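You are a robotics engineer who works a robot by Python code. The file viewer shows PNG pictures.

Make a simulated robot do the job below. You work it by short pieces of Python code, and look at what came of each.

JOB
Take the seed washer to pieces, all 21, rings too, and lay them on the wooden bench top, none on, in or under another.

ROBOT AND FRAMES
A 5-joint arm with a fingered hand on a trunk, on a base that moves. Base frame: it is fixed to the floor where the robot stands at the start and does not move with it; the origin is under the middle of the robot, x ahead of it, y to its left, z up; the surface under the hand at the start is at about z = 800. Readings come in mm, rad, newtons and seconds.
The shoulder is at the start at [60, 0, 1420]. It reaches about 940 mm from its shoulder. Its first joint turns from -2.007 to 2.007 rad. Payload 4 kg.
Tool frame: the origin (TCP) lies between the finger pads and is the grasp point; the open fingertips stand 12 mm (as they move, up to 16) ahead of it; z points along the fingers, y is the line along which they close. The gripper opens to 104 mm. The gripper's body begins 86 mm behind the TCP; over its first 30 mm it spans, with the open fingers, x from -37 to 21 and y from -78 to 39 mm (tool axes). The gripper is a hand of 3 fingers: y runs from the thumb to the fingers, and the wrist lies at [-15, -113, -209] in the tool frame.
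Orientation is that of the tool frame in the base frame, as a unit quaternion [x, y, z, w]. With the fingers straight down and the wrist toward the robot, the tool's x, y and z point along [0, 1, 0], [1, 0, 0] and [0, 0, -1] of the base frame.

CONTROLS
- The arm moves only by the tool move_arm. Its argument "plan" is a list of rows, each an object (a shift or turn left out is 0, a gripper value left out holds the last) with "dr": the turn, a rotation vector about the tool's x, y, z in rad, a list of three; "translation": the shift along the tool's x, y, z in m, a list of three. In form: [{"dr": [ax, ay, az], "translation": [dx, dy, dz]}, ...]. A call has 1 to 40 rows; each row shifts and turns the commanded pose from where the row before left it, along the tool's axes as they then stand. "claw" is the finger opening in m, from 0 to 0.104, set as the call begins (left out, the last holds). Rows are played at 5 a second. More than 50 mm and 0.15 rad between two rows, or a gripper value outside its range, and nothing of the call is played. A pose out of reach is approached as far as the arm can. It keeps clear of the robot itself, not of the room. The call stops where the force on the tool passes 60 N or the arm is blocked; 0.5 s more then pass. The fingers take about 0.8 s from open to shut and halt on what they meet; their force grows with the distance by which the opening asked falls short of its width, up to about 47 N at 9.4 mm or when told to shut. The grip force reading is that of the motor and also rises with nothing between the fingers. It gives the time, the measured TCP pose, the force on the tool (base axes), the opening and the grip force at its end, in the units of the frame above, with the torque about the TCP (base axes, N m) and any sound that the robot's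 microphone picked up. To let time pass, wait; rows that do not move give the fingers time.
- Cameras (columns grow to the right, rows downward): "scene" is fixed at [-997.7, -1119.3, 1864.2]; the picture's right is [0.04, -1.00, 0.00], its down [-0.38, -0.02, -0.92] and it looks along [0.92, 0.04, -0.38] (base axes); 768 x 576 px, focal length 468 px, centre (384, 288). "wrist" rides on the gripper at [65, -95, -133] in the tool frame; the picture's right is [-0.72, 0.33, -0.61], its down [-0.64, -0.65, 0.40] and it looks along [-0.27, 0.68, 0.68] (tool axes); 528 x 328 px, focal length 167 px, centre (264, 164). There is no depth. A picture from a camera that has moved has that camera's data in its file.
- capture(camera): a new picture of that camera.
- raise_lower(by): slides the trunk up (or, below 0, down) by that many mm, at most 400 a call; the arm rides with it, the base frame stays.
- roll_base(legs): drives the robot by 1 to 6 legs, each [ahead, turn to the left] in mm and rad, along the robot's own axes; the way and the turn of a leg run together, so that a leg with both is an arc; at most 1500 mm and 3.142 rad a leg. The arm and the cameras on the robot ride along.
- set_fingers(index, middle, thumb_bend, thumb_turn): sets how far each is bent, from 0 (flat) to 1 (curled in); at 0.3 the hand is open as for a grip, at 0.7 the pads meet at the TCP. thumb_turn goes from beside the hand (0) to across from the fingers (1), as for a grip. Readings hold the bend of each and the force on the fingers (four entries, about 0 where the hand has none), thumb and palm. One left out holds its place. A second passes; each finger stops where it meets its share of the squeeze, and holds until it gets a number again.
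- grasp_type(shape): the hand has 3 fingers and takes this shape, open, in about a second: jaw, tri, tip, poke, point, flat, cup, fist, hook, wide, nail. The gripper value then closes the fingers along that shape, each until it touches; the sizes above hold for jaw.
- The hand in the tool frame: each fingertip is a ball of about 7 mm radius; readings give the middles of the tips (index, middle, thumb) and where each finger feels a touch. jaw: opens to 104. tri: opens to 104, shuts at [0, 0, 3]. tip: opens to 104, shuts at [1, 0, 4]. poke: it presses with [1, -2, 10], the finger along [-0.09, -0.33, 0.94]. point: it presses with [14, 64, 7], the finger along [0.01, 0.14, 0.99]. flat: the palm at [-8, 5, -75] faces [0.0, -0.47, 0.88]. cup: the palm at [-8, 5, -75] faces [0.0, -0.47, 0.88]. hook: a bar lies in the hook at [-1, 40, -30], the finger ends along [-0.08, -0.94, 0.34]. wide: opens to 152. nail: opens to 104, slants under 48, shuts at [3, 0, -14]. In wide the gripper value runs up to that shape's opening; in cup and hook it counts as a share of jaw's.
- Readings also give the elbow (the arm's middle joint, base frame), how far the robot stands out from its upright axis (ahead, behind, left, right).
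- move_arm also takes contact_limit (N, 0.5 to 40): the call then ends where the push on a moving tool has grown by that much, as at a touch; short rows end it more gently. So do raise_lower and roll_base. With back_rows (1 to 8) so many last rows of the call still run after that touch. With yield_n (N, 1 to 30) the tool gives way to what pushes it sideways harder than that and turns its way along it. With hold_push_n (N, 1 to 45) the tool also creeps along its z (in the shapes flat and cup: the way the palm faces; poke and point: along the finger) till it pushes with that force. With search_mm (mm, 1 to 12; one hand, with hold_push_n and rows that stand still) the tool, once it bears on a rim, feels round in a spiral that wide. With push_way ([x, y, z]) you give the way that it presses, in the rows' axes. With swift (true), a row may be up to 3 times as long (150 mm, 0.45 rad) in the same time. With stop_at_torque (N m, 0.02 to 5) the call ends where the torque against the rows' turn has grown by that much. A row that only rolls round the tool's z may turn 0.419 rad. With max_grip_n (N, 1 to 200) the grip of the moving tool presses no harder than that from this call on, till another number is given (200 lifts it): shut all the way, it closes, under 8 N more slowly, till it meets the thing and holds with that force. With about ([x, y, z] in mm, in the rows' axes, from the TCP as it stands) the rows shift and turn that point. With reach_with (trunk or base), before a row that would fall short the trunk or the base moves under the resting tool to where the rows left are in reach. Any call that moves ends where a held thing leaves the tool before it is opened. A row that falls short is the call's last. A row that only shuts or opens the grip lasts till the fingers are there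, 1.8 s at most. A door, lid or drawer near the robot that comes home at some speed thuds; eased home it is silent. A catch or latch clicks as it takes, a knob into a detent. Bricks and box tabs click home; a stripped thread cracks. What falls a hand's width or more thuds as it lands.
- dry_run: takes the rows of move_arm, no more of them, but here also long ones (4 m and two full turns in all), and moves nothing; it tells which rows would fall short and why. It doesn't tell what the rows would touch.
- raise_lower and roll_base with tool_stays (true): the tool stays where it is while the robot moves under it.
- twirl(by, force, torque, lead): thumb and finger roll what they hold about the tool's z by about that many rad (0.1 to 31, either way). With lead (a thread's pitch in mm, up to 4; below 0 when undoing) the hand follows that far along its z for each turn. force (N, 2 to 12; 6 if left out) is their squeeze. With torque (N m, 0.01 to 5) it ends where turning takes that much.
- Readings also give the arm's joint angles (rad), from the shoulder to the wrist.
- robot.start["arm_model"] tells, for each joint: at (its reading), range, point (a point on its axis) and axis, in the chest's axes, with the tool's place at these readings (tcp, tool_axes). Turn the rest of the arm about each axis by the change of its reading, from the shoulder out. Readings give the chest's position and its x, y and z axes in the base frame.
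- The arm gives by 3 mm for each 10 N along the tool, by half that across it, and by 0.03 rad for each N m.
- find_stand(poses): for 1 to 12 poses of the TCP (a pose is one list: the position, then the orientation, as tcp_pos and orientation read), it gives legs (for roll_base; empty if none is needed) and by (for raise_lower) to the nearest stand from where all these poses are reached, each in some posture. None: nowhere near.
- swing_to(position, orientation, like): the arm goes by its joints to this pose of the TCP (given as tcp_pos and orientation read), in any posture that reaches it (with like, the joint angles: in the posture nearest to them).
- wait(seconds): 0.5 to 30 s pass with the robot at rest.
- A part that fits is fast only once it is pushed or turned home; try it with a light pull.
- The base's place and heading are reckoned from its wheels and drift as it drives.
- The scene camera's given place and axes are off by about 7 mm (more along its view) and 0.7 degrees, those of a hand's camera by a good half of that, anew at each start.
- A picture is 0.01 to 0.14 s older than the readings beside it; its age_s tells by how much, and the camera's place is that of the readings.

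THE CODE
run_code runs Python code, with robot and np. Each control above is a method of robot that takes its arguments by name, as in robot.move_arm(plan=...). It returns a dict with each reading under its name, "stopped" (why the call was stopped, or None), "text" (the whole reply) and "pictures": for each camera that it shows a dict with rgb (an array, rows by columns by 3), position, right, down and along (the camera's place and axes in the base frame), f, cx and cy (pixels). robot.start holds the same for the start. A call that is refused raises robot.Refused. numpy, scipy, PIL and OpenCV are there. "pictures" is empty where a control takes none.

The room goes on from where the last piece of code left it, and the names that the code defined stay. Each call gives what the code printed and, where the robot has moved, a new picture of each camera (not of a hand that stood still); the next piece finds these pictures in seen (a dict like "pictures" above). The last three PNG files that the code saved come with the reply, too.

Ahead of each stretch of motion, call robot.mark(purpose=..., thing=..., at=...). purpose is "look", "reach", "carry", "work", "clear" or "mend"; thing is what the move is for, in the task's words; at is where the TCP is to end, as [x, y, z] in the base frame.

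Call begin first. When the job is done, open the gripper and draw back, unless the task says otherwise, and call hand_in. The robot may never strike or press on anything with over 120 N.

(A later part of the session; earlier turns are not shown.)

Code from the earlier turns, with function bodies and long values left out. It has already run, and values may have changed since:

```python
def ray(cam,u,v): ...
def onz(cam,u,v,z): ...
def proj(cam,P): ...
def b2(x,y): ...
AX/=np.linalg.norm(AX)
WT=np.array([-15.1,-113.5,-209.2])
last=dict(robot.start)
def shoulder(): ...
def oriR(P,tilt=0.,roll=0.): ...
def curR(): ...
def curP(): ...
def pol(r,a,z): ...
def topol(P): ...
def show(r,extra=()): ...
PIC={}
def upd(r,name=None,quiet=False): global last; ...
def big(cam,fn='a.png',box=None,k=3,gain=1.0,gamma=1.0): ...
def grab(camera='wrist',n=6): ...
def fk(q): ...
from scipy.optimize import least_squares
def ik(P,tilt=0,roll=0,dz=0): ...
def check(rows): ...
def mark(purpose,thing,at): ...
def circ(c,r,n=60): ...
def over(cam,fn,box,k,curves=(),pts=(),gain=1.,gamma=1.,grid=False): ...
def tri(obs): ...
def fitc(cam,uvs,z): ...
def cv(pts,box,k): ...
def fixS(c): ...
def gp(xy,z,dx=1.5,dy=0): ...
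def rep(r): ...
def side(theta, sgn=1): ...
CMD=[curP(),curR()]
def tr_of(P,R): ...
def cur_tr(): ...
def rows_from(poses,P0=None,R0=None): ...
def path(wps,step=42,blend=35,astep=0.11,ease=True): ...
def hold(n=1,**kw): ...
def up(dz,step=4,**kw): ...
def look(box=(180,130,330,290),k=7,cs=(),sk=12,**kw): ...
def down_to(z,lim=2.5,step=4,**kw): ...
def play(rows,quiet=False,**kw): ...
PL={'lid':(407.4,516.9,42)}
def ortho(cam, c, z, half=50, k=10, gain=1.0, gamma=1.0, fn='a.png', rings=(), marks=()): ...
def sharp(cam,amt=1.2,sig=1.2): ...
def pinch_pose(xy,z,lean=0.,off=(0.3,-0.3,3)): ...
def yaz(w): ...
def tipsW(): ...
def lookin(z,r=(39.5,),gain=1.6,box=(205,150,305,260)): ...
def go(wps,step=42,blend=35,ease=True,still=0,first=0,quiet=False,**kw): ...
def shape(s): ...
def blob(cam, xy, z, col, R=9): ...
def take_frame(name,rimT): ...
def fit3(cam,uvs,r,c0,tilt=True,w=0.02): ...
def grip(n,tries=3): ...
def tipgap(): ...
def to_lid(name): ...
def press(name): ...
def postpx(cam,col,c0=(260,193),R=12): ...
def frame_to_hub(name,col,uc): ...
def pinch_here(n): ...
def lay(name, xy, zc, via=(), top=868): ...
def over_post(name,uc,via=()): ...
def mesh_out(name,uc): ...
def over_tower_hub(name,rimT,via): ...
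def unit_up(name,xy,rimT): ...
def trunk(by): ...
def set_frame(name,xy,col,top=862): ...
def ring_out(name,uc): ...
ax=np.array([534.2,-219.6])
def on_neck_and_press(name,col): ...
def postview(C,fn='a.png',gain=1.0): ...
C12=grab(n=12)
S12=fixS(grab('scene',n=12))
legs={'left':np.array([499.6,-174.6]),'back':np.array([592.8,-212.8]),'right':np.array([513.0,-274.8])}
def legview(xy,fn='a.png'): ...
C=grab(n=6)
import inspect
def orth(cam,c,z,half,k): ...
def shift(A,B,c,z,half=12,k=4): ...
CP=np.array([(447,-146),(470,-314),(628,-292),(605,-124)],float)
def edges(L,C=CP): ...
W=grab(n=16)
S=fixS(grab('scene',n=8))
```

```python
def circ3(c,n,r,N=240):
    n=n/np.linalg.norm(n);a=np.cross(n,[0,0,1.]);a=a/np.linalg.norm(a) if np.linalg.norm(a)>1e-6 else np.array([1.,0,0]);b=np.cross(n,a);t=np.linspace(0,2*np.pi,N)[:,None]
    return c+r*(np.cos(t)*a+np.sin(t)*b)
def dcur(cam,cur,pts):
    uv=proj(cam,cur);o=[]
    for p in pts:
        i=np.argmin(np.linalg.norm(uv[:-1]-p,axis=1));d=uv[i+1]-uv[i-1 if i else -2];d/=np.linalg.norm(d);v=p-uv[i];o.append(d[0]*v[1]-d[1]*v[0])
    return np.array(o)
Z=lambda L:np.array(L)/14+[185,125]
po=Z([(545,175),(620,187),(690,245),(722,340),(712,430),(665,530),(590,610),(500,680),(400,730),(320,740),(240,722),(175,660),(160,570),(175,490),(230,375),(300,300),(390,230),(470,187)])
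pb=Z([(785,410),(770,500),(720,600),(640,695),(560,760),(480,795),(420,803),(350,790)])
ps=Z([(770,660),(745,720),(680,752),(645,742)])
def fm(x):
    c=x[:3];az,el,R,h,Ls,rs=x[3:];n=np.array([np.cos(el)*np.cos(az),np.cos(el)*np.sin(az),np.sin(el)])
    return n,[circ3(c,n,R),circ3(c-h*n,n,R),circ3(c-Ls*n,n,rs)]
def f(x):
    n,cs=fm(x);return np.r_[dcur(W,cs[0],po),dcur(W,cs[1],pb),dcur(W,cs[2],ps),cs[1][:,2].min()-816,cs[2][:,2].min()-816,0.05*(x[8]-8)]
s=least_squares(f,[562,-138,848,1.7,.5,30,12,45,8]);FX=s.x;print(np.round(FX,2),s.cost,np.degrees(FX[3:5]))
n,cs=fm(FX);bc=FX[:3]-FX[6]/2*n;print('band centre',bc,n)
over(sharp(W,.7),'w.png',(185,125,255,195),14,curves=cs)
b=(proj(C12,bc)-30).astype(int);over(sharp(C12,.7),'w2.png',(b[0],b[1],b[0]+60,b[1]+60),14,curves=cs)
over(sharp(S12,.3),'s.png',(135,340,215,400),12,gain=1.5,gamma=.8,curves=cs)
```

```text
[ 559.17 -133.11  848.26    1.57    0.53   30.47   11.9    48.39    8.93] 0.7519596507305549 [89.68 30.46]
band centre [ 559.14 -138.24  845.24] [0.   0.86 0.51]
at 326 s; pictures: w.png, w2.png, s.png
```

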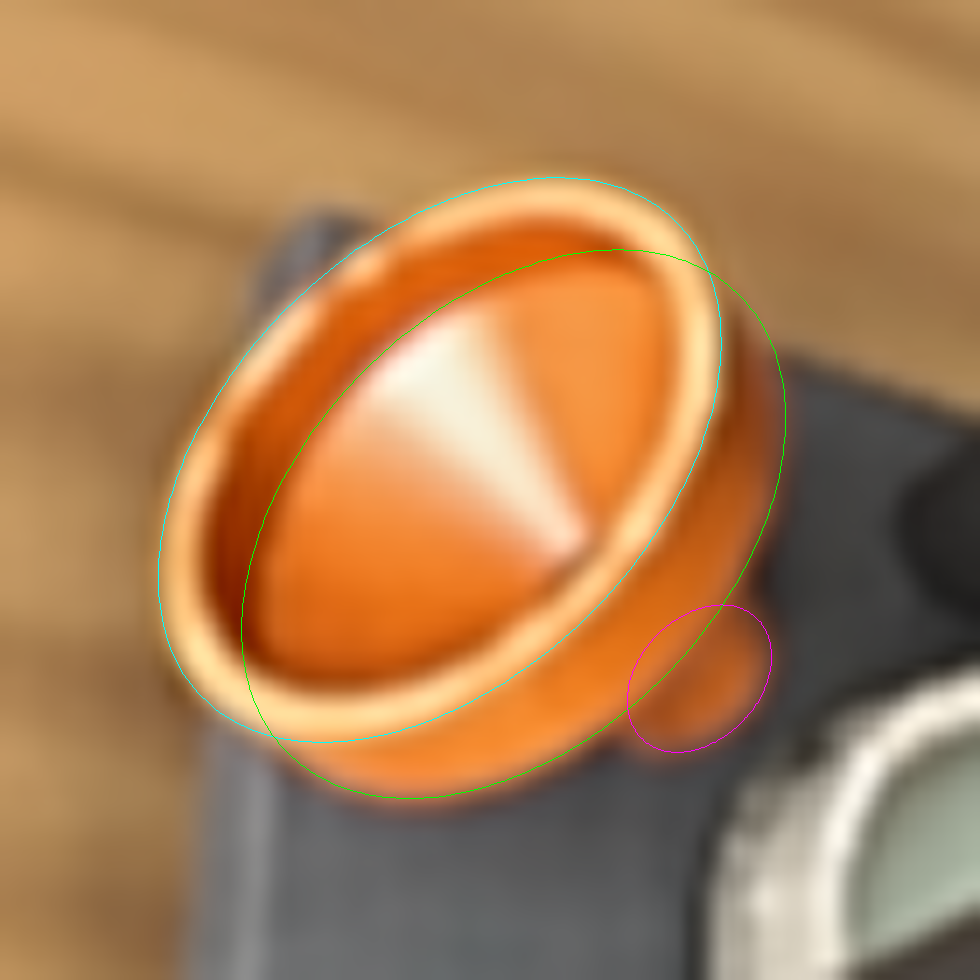

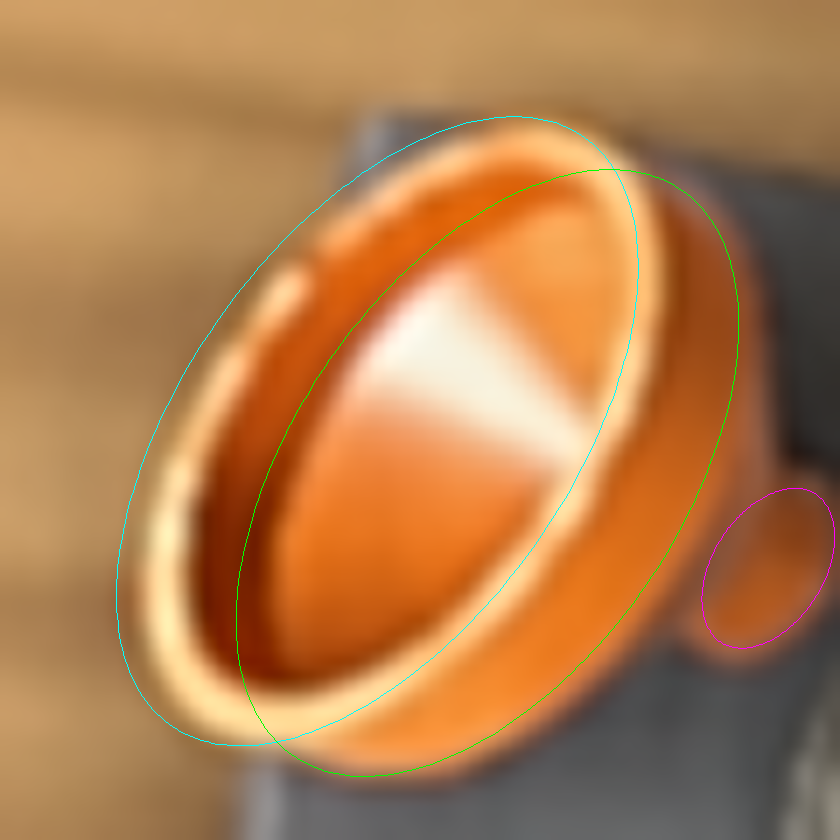

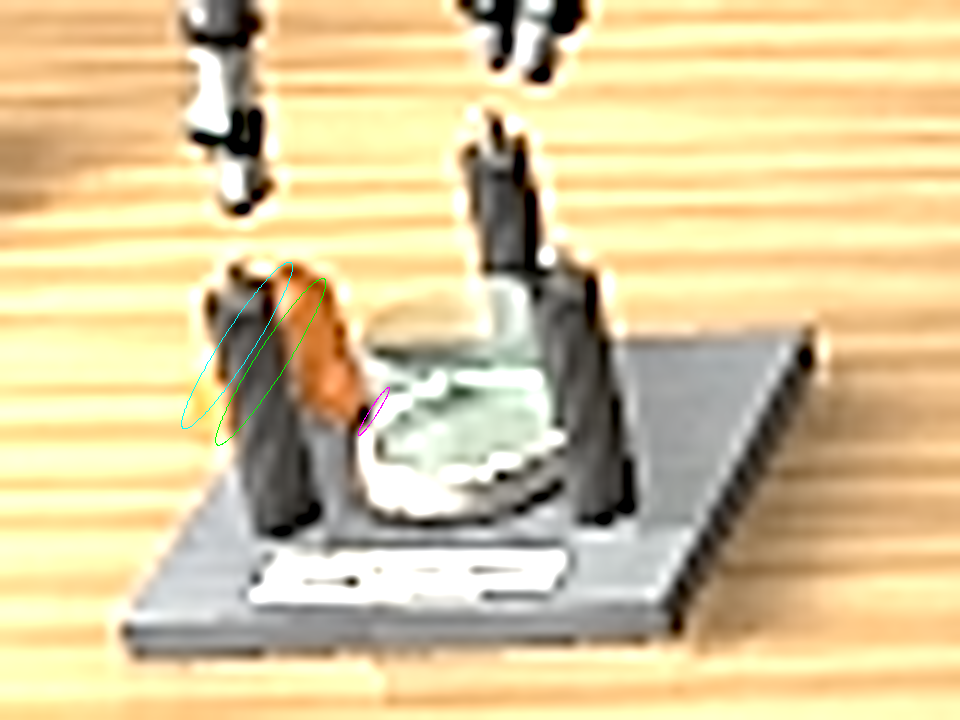

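```python
bc=np.array([559.2,-139.2,845.2])
for ln in (-12,-13,-14):
    pf=pinch_pose(bc[:2],bc[2],ln,off=(0.3,-0.3,4.5));R=oriR(pf[:3],*pf[3:]);print(ln,np.round(pf,2),np.degrees(np.arctan2(R[1,1],R[0,1])))
pf=pinch_pose(bc[:2],bc[2],-13,off=(0.3,-0.3,4.5))
mark('reach','funnel',list(pf[:3]))
P=CMD[0]
go([[P[0]+4,P[1]+12,P[2]+8,0,0],[pf[0]-2,pf[1],905,*pf[3:]],[pf[0],pf[1],pf[2]+18,*pf[3:]]],step=30,blend=25,first=1,claw=0.082,max_grip_n=5)
print(last['fingertips'],np.round(tipsW()))
W=grab(n=10)
b=(proj(W,bc)-45).astype(int);BF=(b[0],b[1],b[0]+90,b[1]+90)
over(sharp(W,.7),'w.png',BF,11,curves=cs,pts=[tipsW()[0],tipsW()[2]])
```

```text
-12 [ 559.51 -138.56  849.66    0.03   -0.34] -0.46985651903215897
-13 [ 559.49 -138.48  849.65    0.03   -0.37] 0.848955136869429
-14 [ 559.47 -138.39  849.64    0.04   -0.39] 2.1468593715742963
t 328.9 tcp [557.7, -138.3, 868.7] err [-1.8  0.2  1. ] [ 4.  3. -2.] F [0.1, 0.0, 0.3] T [0.01, 0.03, 0.0] w 82.8 ff [0.1, 0.0, 0.0, 0.1, 0.0, 0.0]
[[0.0, 47.2, 3.8], [-8.8, -3.4, -47.5], [0.1, -49.5, 3.1]] [[ 605. -139.  865.]
 [ 554. -136.  917.]
 [ 508. -140.  866.]]
at 329 s; pictures: scene, wrist, w.png
```

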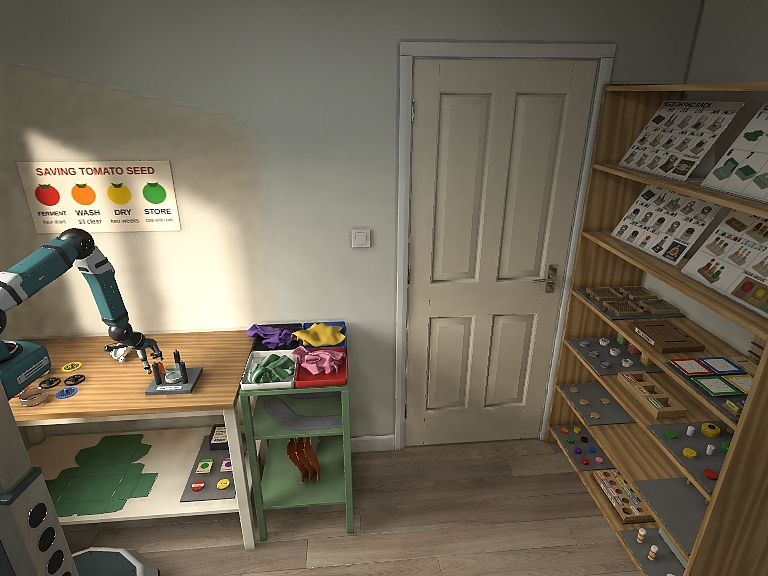

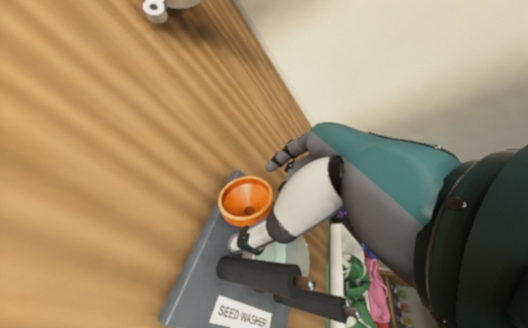

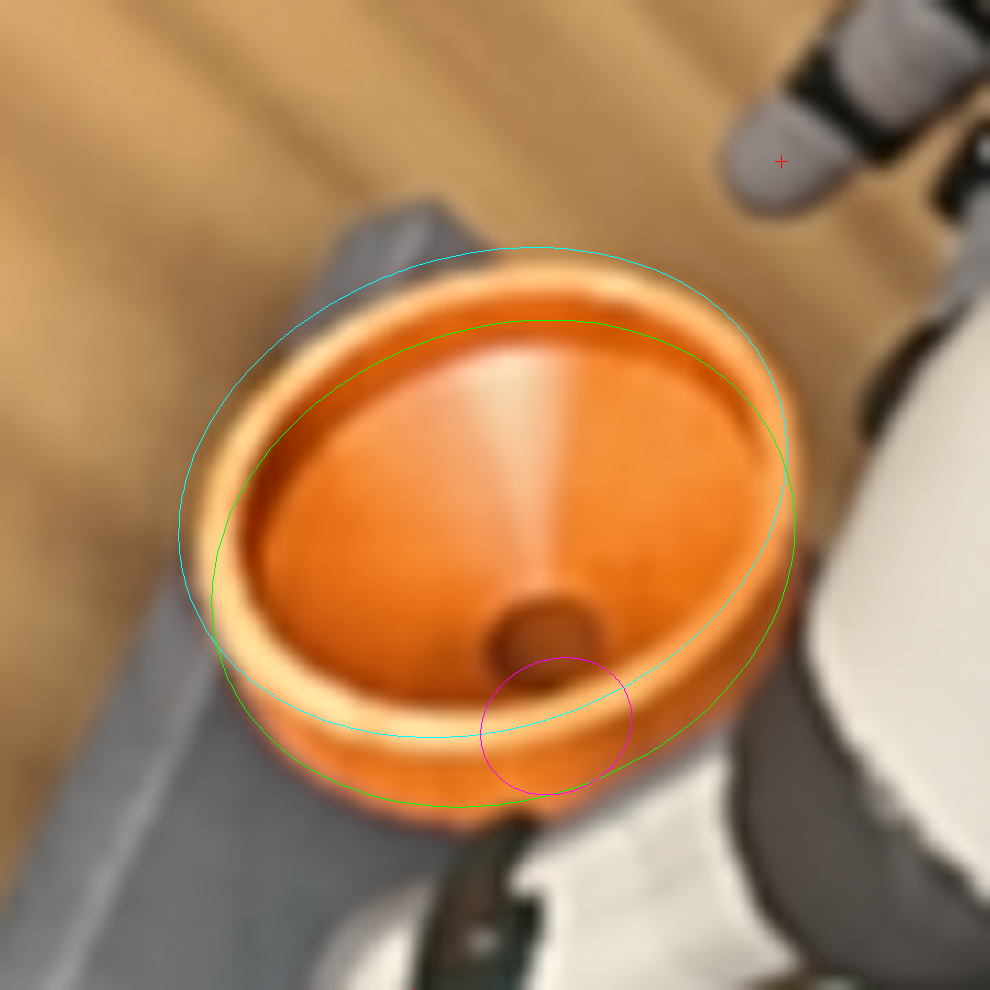

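```python
Z=lambda L:np.array(L)/11+BF[:2]
po=Z([(560,257),(660,275),(750,335),(800,430),(797,540),(735,640),(620,722),(480,755),(350,735),(240,665),(197,560),(215,460),(290,360),(420,283)])
pb=Z([(300,775),(400,822),(470,830),(700,745),(780,660)])
def f(d):
    x=FX.copy();x[0]+=d[0];x[1]+=d[1];x[3]+=d[2];n,cs=fm(x);return np.r_[dcur(W,cs[0],po),0.5*dcur(W,cs[1],pb)]
s=least_squares(f,[0,0,0.]);print(s.x,s.cost)
x=FX.copy();x[:2]+=s.x[:2];x[3]+=s.x[2];n,cs=fm(x);bc=x[:3]-x[6]/2*n;print(bc,n)
over(sharp(W,.7),'w.png',BF,11,curves=cs)
CMD[:]=[curP(),curR()]
pf=pinch_pose(bc[:2],bc[2],-12.5,off=(0.3,-0.8,4.5));print(pf)
```

```text
[ 0.25 -2.84  0.03] 0.9159657573614135
[ 559.53 -141.08  845.24] [-0.02  0.86  0.51]
[ 560.33 -140.4   849.7     0.03   -0.35]
at 329 s; pictures: w.png
```

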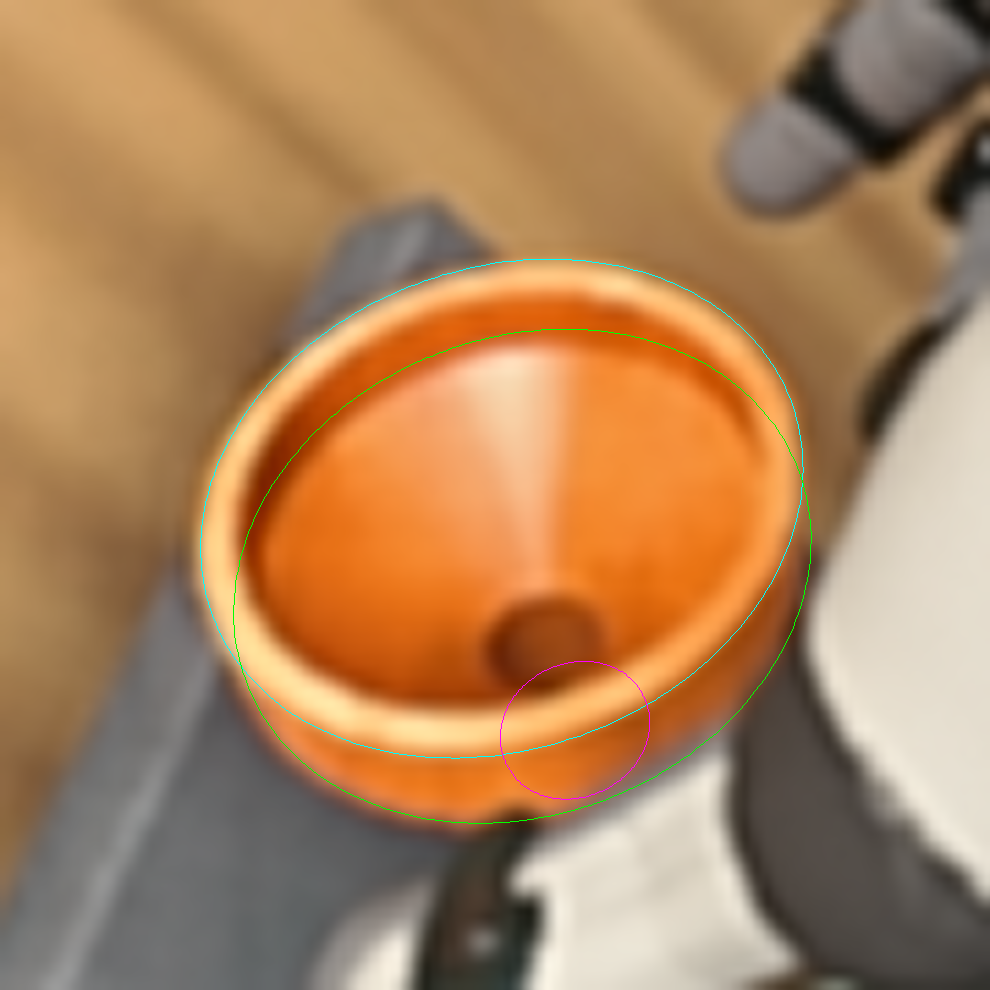

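```python
pf=pinch_pose(bc[:2]+[0,0.3],bc[2]-0.7,-12.5,off=(0.1,-1,3.6))
mark('reach','funnel',list(pf[:3]))
go([pf],step=10,claw=0.070)
pinch_here(4.5)
print(last['fingertips'],np.round(tipsW(),1))
W=grab(n=6);over(sharp(W,.7),'w.png',(190,150,300,260),9,curves=cs)
```

```text
t 330.2 tcp [562.7, -141.9, 846.8] err [ 2.2 -1.8 -1.3] [-6. -2.  7.] F [0.0, -0.4, 0.8] T [-0.02, 0.0, 0.03] w 71.5 ff [0.0, 0.0, 0.0, 0.0, 0.0, 0.0]
t 331.5 tcp [562.5, -141.9, 846.9] err [ 2.  -1.8 -1.2] [-6. -2.  7.] F [0.7, 0.3, 0.1] T [0.02, -0.01, -0.01] w 53.4 ff [2.9, 0.1, 0.1, 0.0, 2.8, 0.1]
  !! mean force: [-0.02, -0.01, 0.02]
  !! touch: [[-1.0, 24.8, 4.1], -, [0.2, -31.9, 4.1]]
t 332.1 tcp [562.5, -141.9, 846.8] err [ 2.  -1.8 -1.3] [-6. -2.  7.] F [0.6, 0.2, -0.8] T [-0.03, 0.0, -0.01] w 51.7 ff [4.3, 0.1, 0.0, 0.1, 4.3, 0.0]
  !! mean force: [0.02, 0.03, 0.35]
  !! touch: [[-0.3, 24.9, 3.9], -, [-0.1, -32.0, 3.1]]
[[1.0, 29.7, 4.2], [-9.3, -4.3, -54.7], [0.6, -37.8, 2.3]] [[ 592.2 -141.6  842.5]
 [ 558.1 -138.9  902.2]
 [ 524.7 -142.1  844.3]]
at 332 s; pictures: scene, wrist, w.png
```

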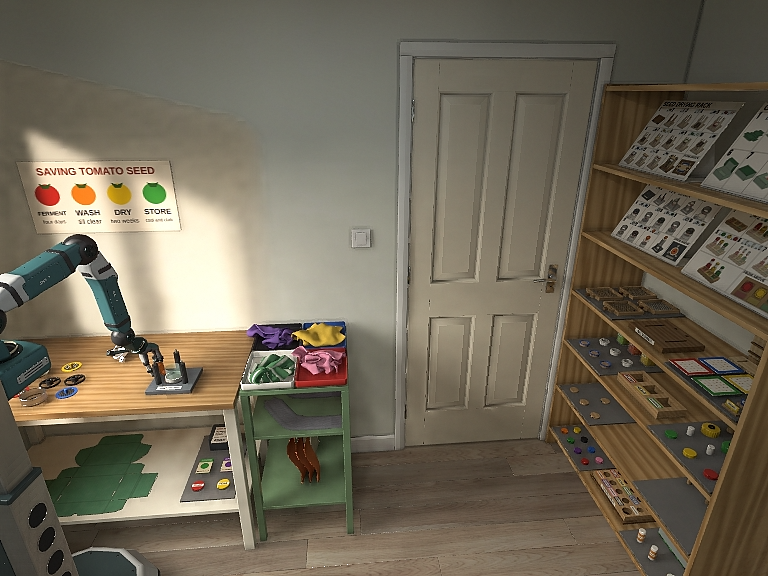

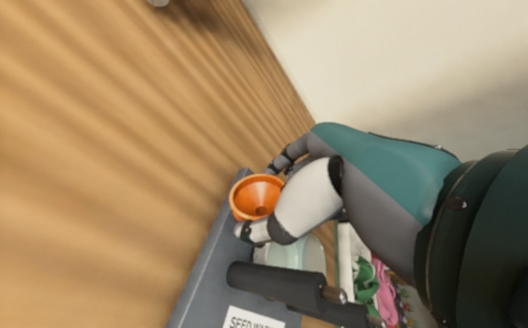

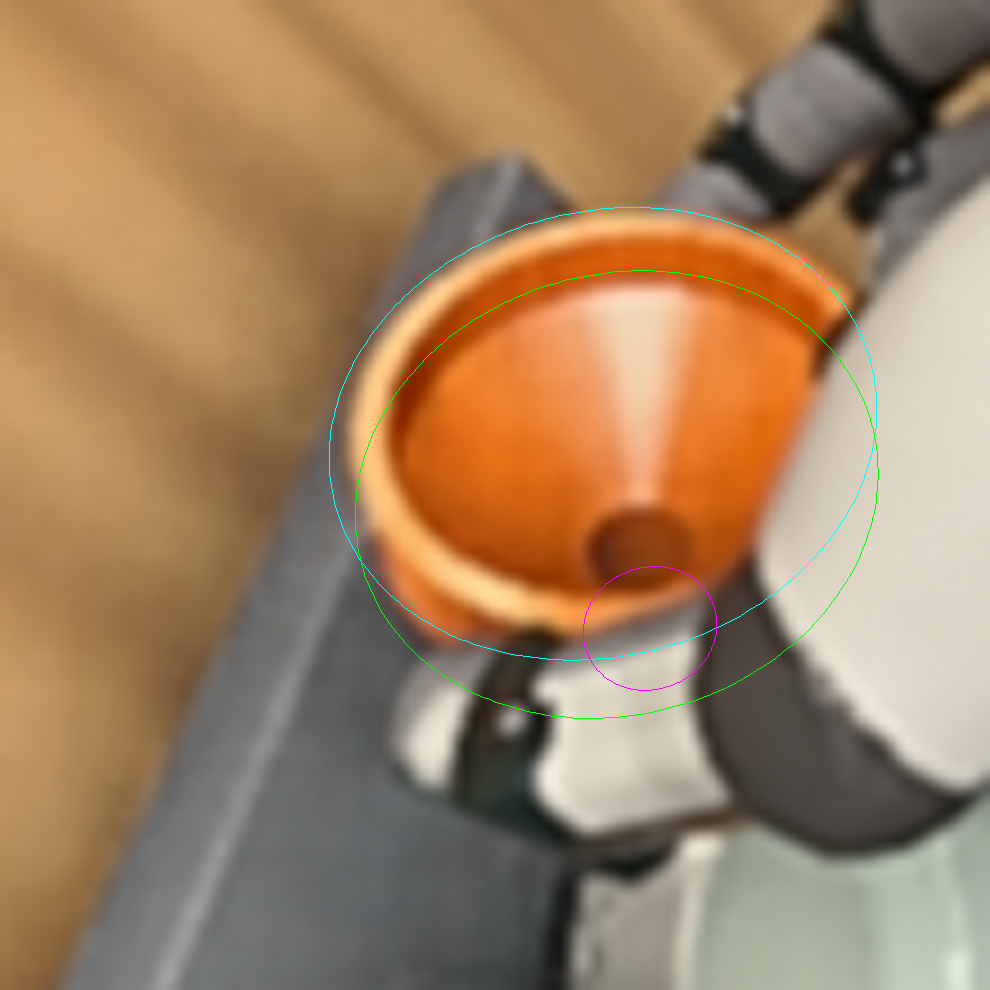

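```python
Z=lambda L:np.array(L)/9+[190,150]
po=Z([(640,214),(760,238),(845,298),(500,246),(400,321),(353,430),(376,530),(450,600),(560,632),(680,606)])
pi_=Z([(640,282),(740,305),(800,345),(520,310),(440,375),(402,450)])   # inner foot of band
T=[curP()+curR()@np.array(t) for t in (last['touch'][0],last['touch'][2])] if not isinstance(last['touch'],str) else None
print(last['touch'],T)
for Rr in (28,29,30):
    def f(y):
        x=np.r_[y[:5],Rr,FX[6:]];n,cs=fm(x);return np.r_[dcur(W,cs[0],po),0.5*dcur(W,circ3(x[:3]-y[5]*n,n,Rr-3.3),pi_),proj(W,x[:3]-y[6]*n)-Z([(640,548)])[0],0.1*(y[5]-10),0.1*(y[6]-32)]
    s=least_squares(f,np.r_[x[:5],10,32]);y=s.x;n,cs2=fm(np.r_[y[:5],Rr,FX[6:]]);print(Rr,np.round(y,2),round(s.cost,2),'low',cs2[1][:,2].min())
    for t in T:
        v=t-y[:3];print('   depth',round(-v@n,1),'rad',round(np.linalg.norm(v-(v@n)*n),1),'dz',round((v-(v@n)*n)[2],1))
```

```text
[[-0.3, 24.9, 3.9], None, [-0.1, -32.0, 3.1]] [array([ 587.42, -142.88,  843.11]), array([ 530.51, -142.92,  843.73])]
28 [ 557.05 -132.46  853.36    1.55    0.51    8.66   28.38] 0.71 low 823.1012849563472
   depth 13.5 rad 30.9 dz -3.7
   depth 14.3 rad 26.5 dz -2.7
29 [ 560.25 -135.42  849.51    1.55    0.51    9.11   29.33] 0.68 low 818.3729321606658
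   depth 9.1 rad 27.4 dz -2.0
   depth 10.0 rad 29.6 dz -0.9
30 [ 563.45 -138.36  845.67    1.55    0.51    9.56   30.26] 0.66 low 813.6669121350936
   depth 4.7 rad 24.1 dz -0.3
   depth 5.6 rad 32.8 dz 0.8
at 332 s; pictures: none, as the robot has not moved
```

```python
P=CMD[0].copy();t=cur_tr()
mark('carry','funnel',[600,-10,832])
go([[P[0],P[1]+6,P[2]+16,*t],[590,-50,P[2]+16,*t],[600,-10,850,*t]],step=22,blend=25)
print(last['fingertips'])
W=grab(n=6);over(sharp(W,.7),'w.png',(190,150,300,260),9)
S=fixS(grab('scene',n=6));over(sharp(S,.3),'s.png',(105,330,185,390),12,gain=1.3,gamma=.8)
```

```text
t 334.4 tcp [602.0, -11.3, 846.6] err [ 2.  -1.3 -3.4] [-4.  1.  5.] F [0.9, -0.2, 0.3] T [-0.05, -0.04, 0.0] w 52.1 ff [3.9, 0.0, 0.0, 0.0, 3.9, 0.0]
  !! touch: [[0.1, 25.2, 4.2], -, [0.0, -31.1, 3.4]]
[[1.0, 29.7, 4.2], [-9.5, -3.7, -56.7], [0.6, -37.8, 2.3]]
at 334 s; pictures: scene, wrist, w.png, s.png
```

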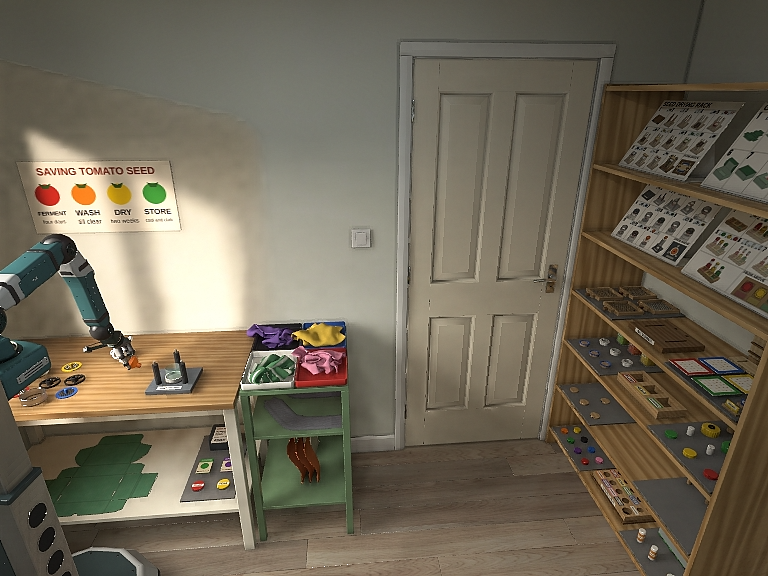

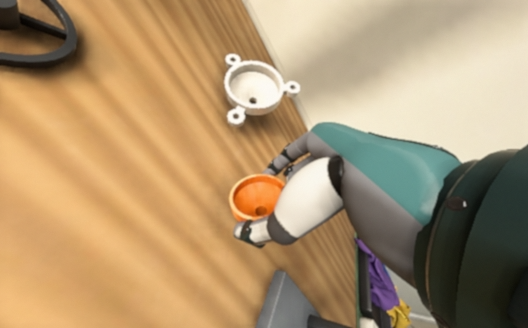

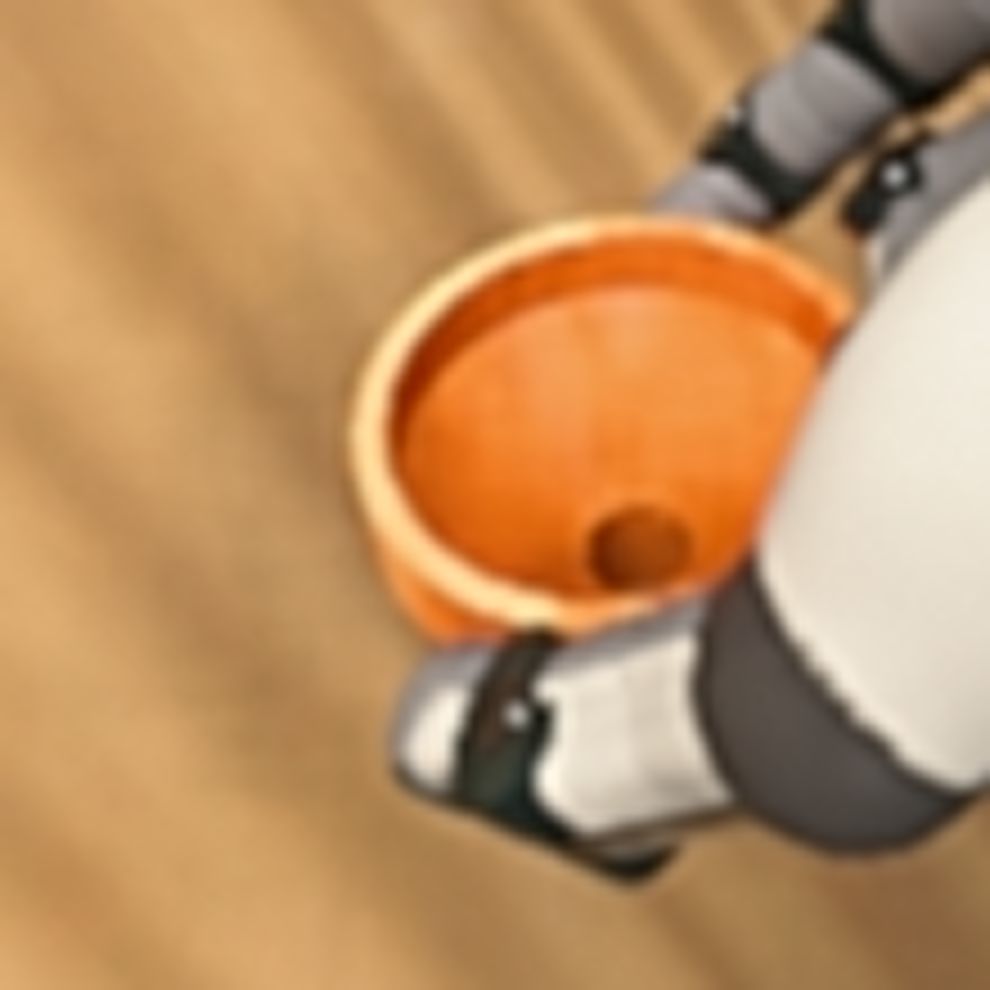

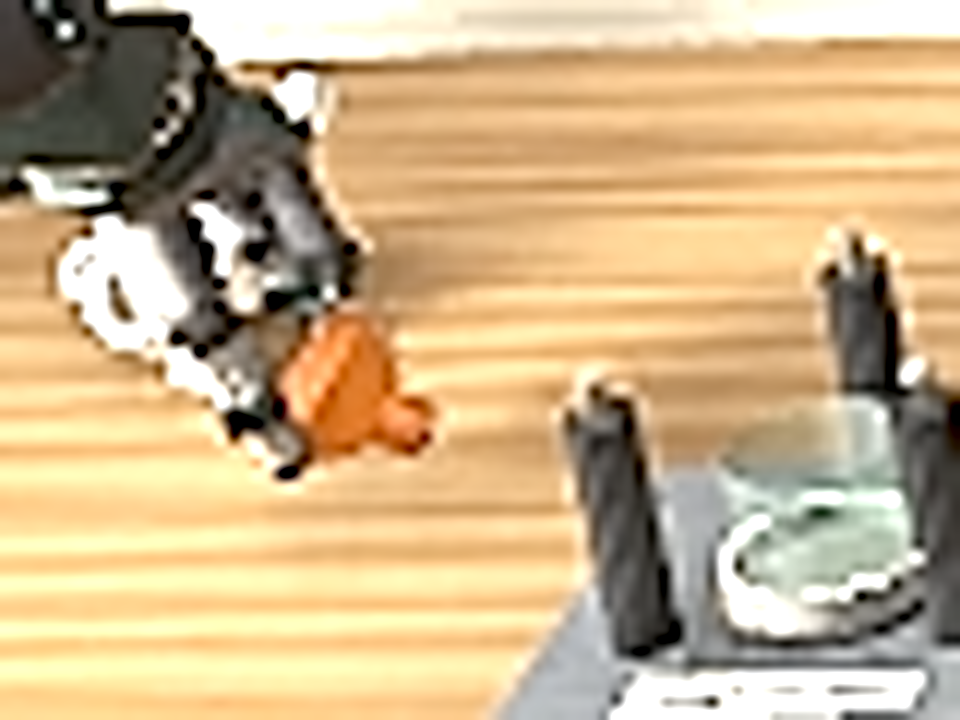

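```python
mark('carry','funnel',[600,-10,831])
down_to(CMD[0][2]-16.5,lim=1.5,step=5)
```

```text
t 335.5 tcp [600.9, -9.8, 830.0] err [-0.1  0.8 -1.8] [-2.  1.  4.] F [0.3, 0.3, 0.4] T [0.0, -0.02, 0.01] w 52.1 ff [4.0, 0.1, 0.0, 0.0, 4.0, 0.1]
  !! touch: [[0.3, 25.2, 4.5], -, [-0.1, -32.8, 2.8]]
at 336 s; pictures: scene, wrist
```

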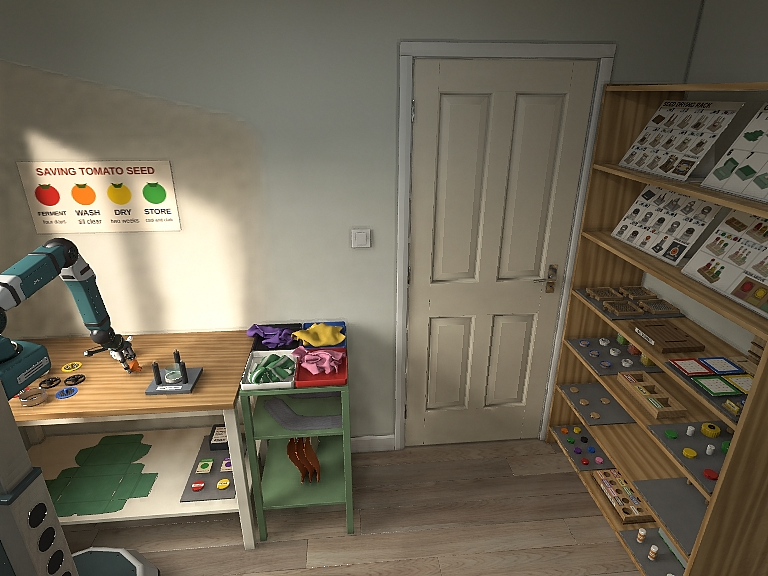

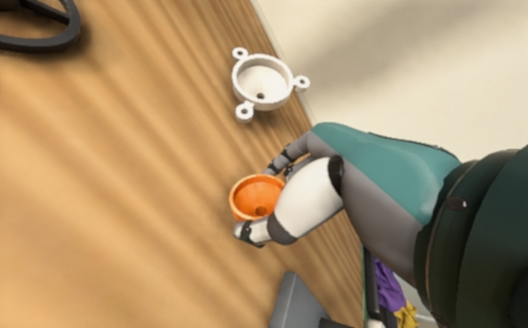

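```python
down_to(CMD[0][2]-3,lim=1.2,step=1.5,still=2)
```

```text
t 336.5 tcp [601.5, -10.7, 828.9] err [ 0.5 -0.1  0.1] [-1. -2.  3.] F [-1.3, -0.2, 0.2] T [0.02, -0.02, -0.02] w 52.1 ff [4.0, 0.1, 0.1, 0.1, 3.9, 0.0]
  !! mean force: [-0.35, 0.18, -0.64]
  !! touch: [[0.0, 24.8, 4.4], -, [0.3, -32.2, 2.4]]
at 337 s; pictures: scene, wrist
```

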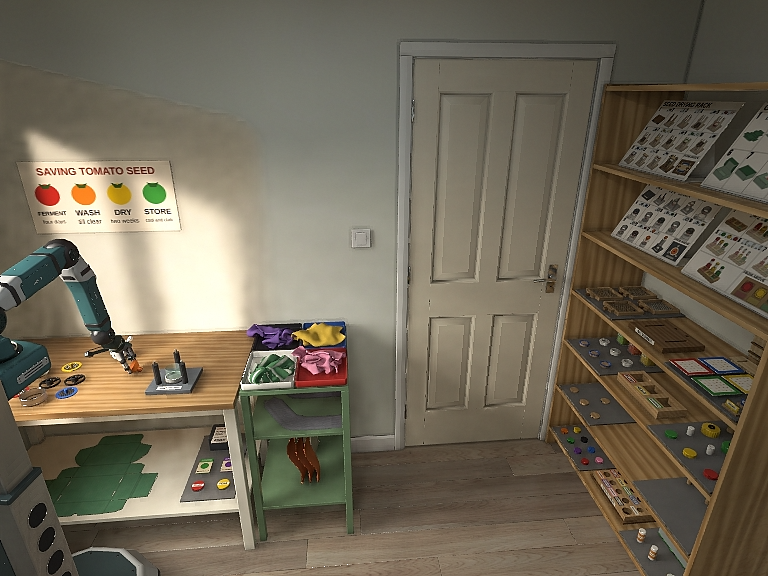

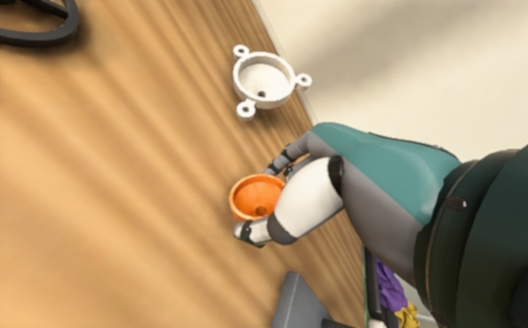

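```python
down_to(CMD[0][2]-7,lim=1.2,step=2.5,still=2)
```

```text
t 337.6 tcp [601.5, -10.6, 827.8] err [0.5 0.  0. ] [-1. -2.  3.] F [0.0, 0.3, 0.4] T [0.01, -0.03, -0.01] w 51.9 ff [4.3, 0.1, 0.0, 0.0, 4.3, 0.0]
  !! touch: [[0.5, 25.1, 3.9], -, [-0.6, -32.6, 2.5]]
  !! stopped in row 3: the force on the tool changed by as much as was asked; the commanded pose now lies on the row's line, as far along as the tool got
at 338 s; pictures: scene, wrist
```

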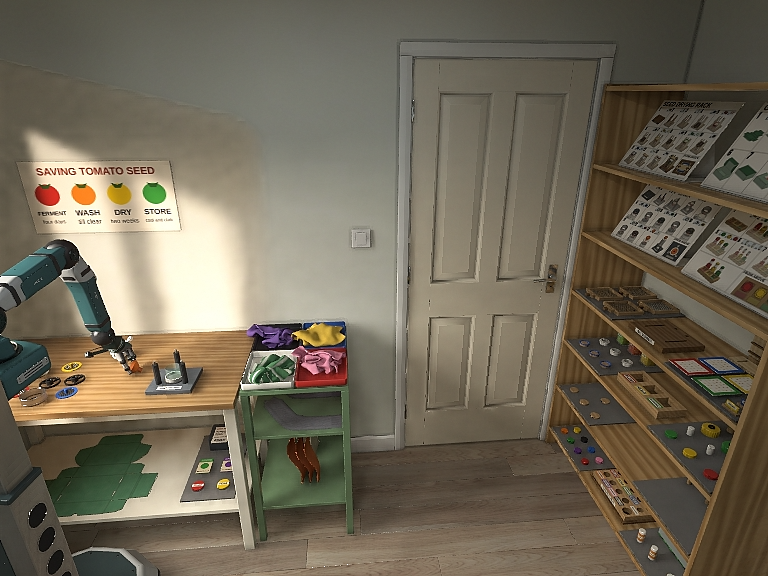

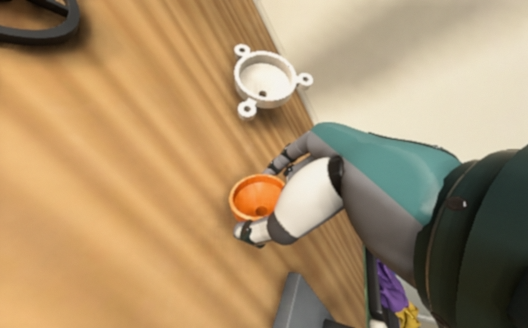

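```python
PL['funnel']=(600,-20)
P=CMD[0].copy();t=cur_tr()
mark('clear','funnel',[P[0],P[1],885])
go([[P[0],P[1]+4,P[2]+30,*t],[P[0]-3,P[1]-5,888,*t]],step=22,first=2,claw=0.076,ease=False)
a=np.radians(-33.5);jw=np.array(ax[:2])+27.2*np.array([np.cos(a),np.sin(a)])
pj=pinch_pose(jw,861,5,off=(0.3,-1,3.6));R=oriR(pj[:3],*pj[3:]);print(pj,np.degrees(np.arctan2(R[1,1],R[0,1])))
mark('reach','jar',list(pj[:3]))
go([[585,-80,935,*(t*0.6)],[pj[0],pj[1]+8,945,*pj[3:]],[pj[0],pj[1],897,*pj[3:]]],step=40,blend=35,claw=0.028)
W=grab(n=10);print(last['fingertips'],np.round(tipsW(),1))
over(sharp(W,.7),'w.png',(190,140,320,270),8,curves=[circ3(np.r_[ax[:2],872],np.array([0,0,1.]),28.5),circ3(np.r_[ax[:2],833],np.array([0,0,1.]),34)],pts=[tipsW()[0],tipsW()[2]])
```

```text
t 339.7 tcp [599.2, -15.8, 886.0] err [ 1.2 -0.2 -2. ] [-4. -4.  2.] F [-0.5, -0.6, 0.1] T [-0.01, -0.03, -0.01] w 75.8 ff [0.1, 0.0, 0.1, 0.0, 0.0, 0.0]
[ 557.37 -235.68  864.56    0.01    0.14] -34.161490714592105
t 342.3 tcp [556.9, -234.7, 898.0] err [-0.5  1.   1. ] [ 4. -1.  1.] F [-0.2, -0.8, -0.4] T [0.02, 0.03, -0.02] w 29.7 ff [0.1, 0.1, 0.1, 0.0, 0.0, 0.1]
[[1.2, 19.8, 4.2], [-9.4, -3.9, -46.6], [-0.4, -22.4, 2.7]] [[ 574.2 -244.5  893.9]
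 [ 546.1 -243.8  943.6]
 [ 538.3 -222.3  895.3]]
at 342 s; pictures: scene, wrist, w.png
```

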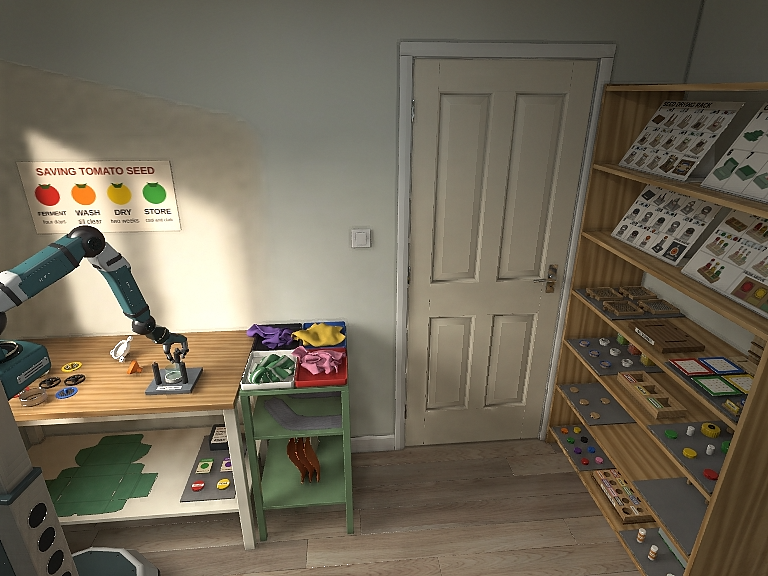

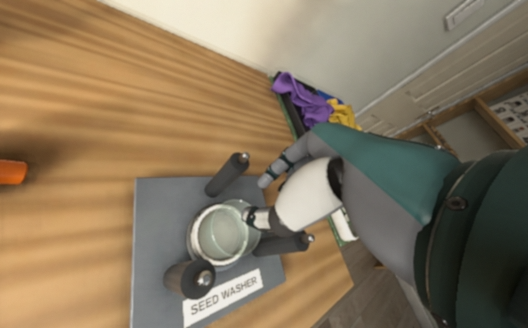

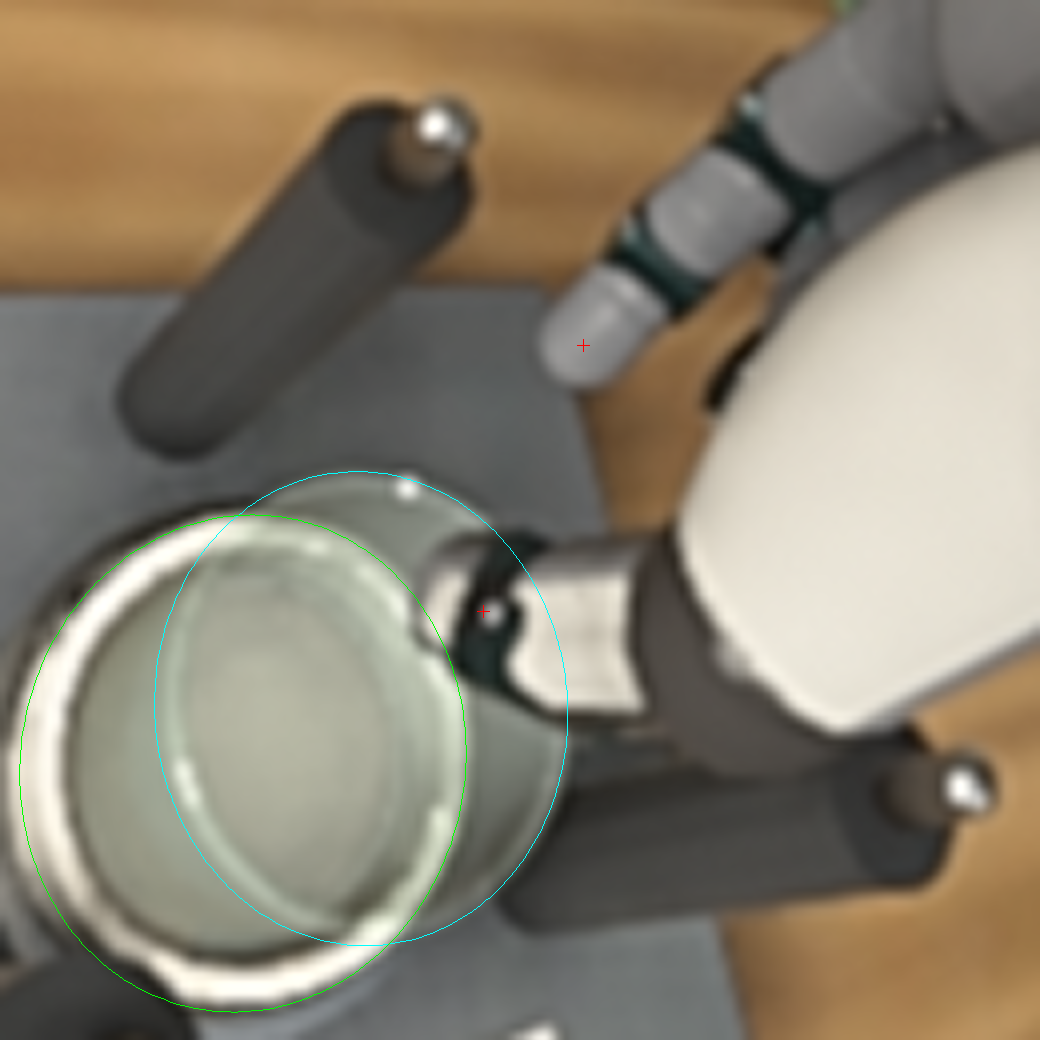

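```python
mark('reach','jar',list(pj[:3]))
go([[pj[0],pj[1],863.5,*pj[3:]]],step=14,claw=0.020)
pinch_here(14)
print(last['fingertips'],np.round(tipsW(),1))
W0=grab(n=6)
mark('carry','jar',[490,55,845])
up(12,step=4,contact_limit=5,still=2)
print(last['fingertips'])
W=grab(n=6)
over(sharp(W0,.7),'w0.png',(190,150,320,280),7)
over(sharp(W,.7),'w.png',(190,150,320,280),7)
```

```text
t 343.5 tcp [557.0, -234.7, 863.6] err [-0.4  1.   0.1] [ 1. -0.  1.] F [0.5, -0.3, -0.1] T [0.0, -0.03, -0.04] w 21.4 ff [0.0, 0.0, 0.0, 0.0, 0.0, 0.1]
t 344.6 tcp [556.7, -234.7, 863.5] err [-0.7  1.   0. ] [ 1. -0.  1.] F [-0.6, -0.4, 0.0] T [-0.02, 0.0, -0.01] w 0.0 ff [7.0, 0.1, 0.1, 0.1, 7.2, 0.0]
  !! mean force: [0.33, 0.37, 0.11]
  !! touch: [[0.8, -0.4, 5.3], -, [1.4, -3.6, 2.3]]
t 345.5 tcp [556.8, -234.7, 863.6] err [-0.6  1.   0.1] [ 1. -0.  1.] F [-0.1, 0.7, -0.7] T [-0.03, 0.01, 0.01] w 0.0 ff [11.5, 0.1, 0.0, 0.0, 12.3, 0.0]
  !! mean force: [0.07, 0.13, 0.11]
  !! touch: [[2.1, 0.3, 4.2], -, [1.9, -3.1, 3.2]]
[[4.0, 3.8, 3.6], [-9.2, -3.5, -56.6], [0.2, -8.3, 3.4]] [[ 562.4 -233.3  860.4]
 [ 546.  -244.5  919.2]
 [ 550.2 -229.6  860.2]]
t 346.6 tcp [556.4, -237.2, 876.0] err [-1.  -1.5  0.5] [ 1. -0.  1.] F [0.2, 0.4, -0.2] T [-0.03, -0.01, 0.0] w 0.0 ff [12.2, 0.0, 0.0, 0.0, 12.8, 0.0]
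  !! mean force: [0.05, 0.34, -0.1]
  !! touch: [[2.0, -0.8, 4.1], -, [1.9, -2.7, 2.5]]
[[4.0, 3.8, 3.6], [-9.0, -2.9, -59.2], [0.9, -8.7, 2.6]]
at 347 s; pictures: scene, wrist, w0.png, w.png
```

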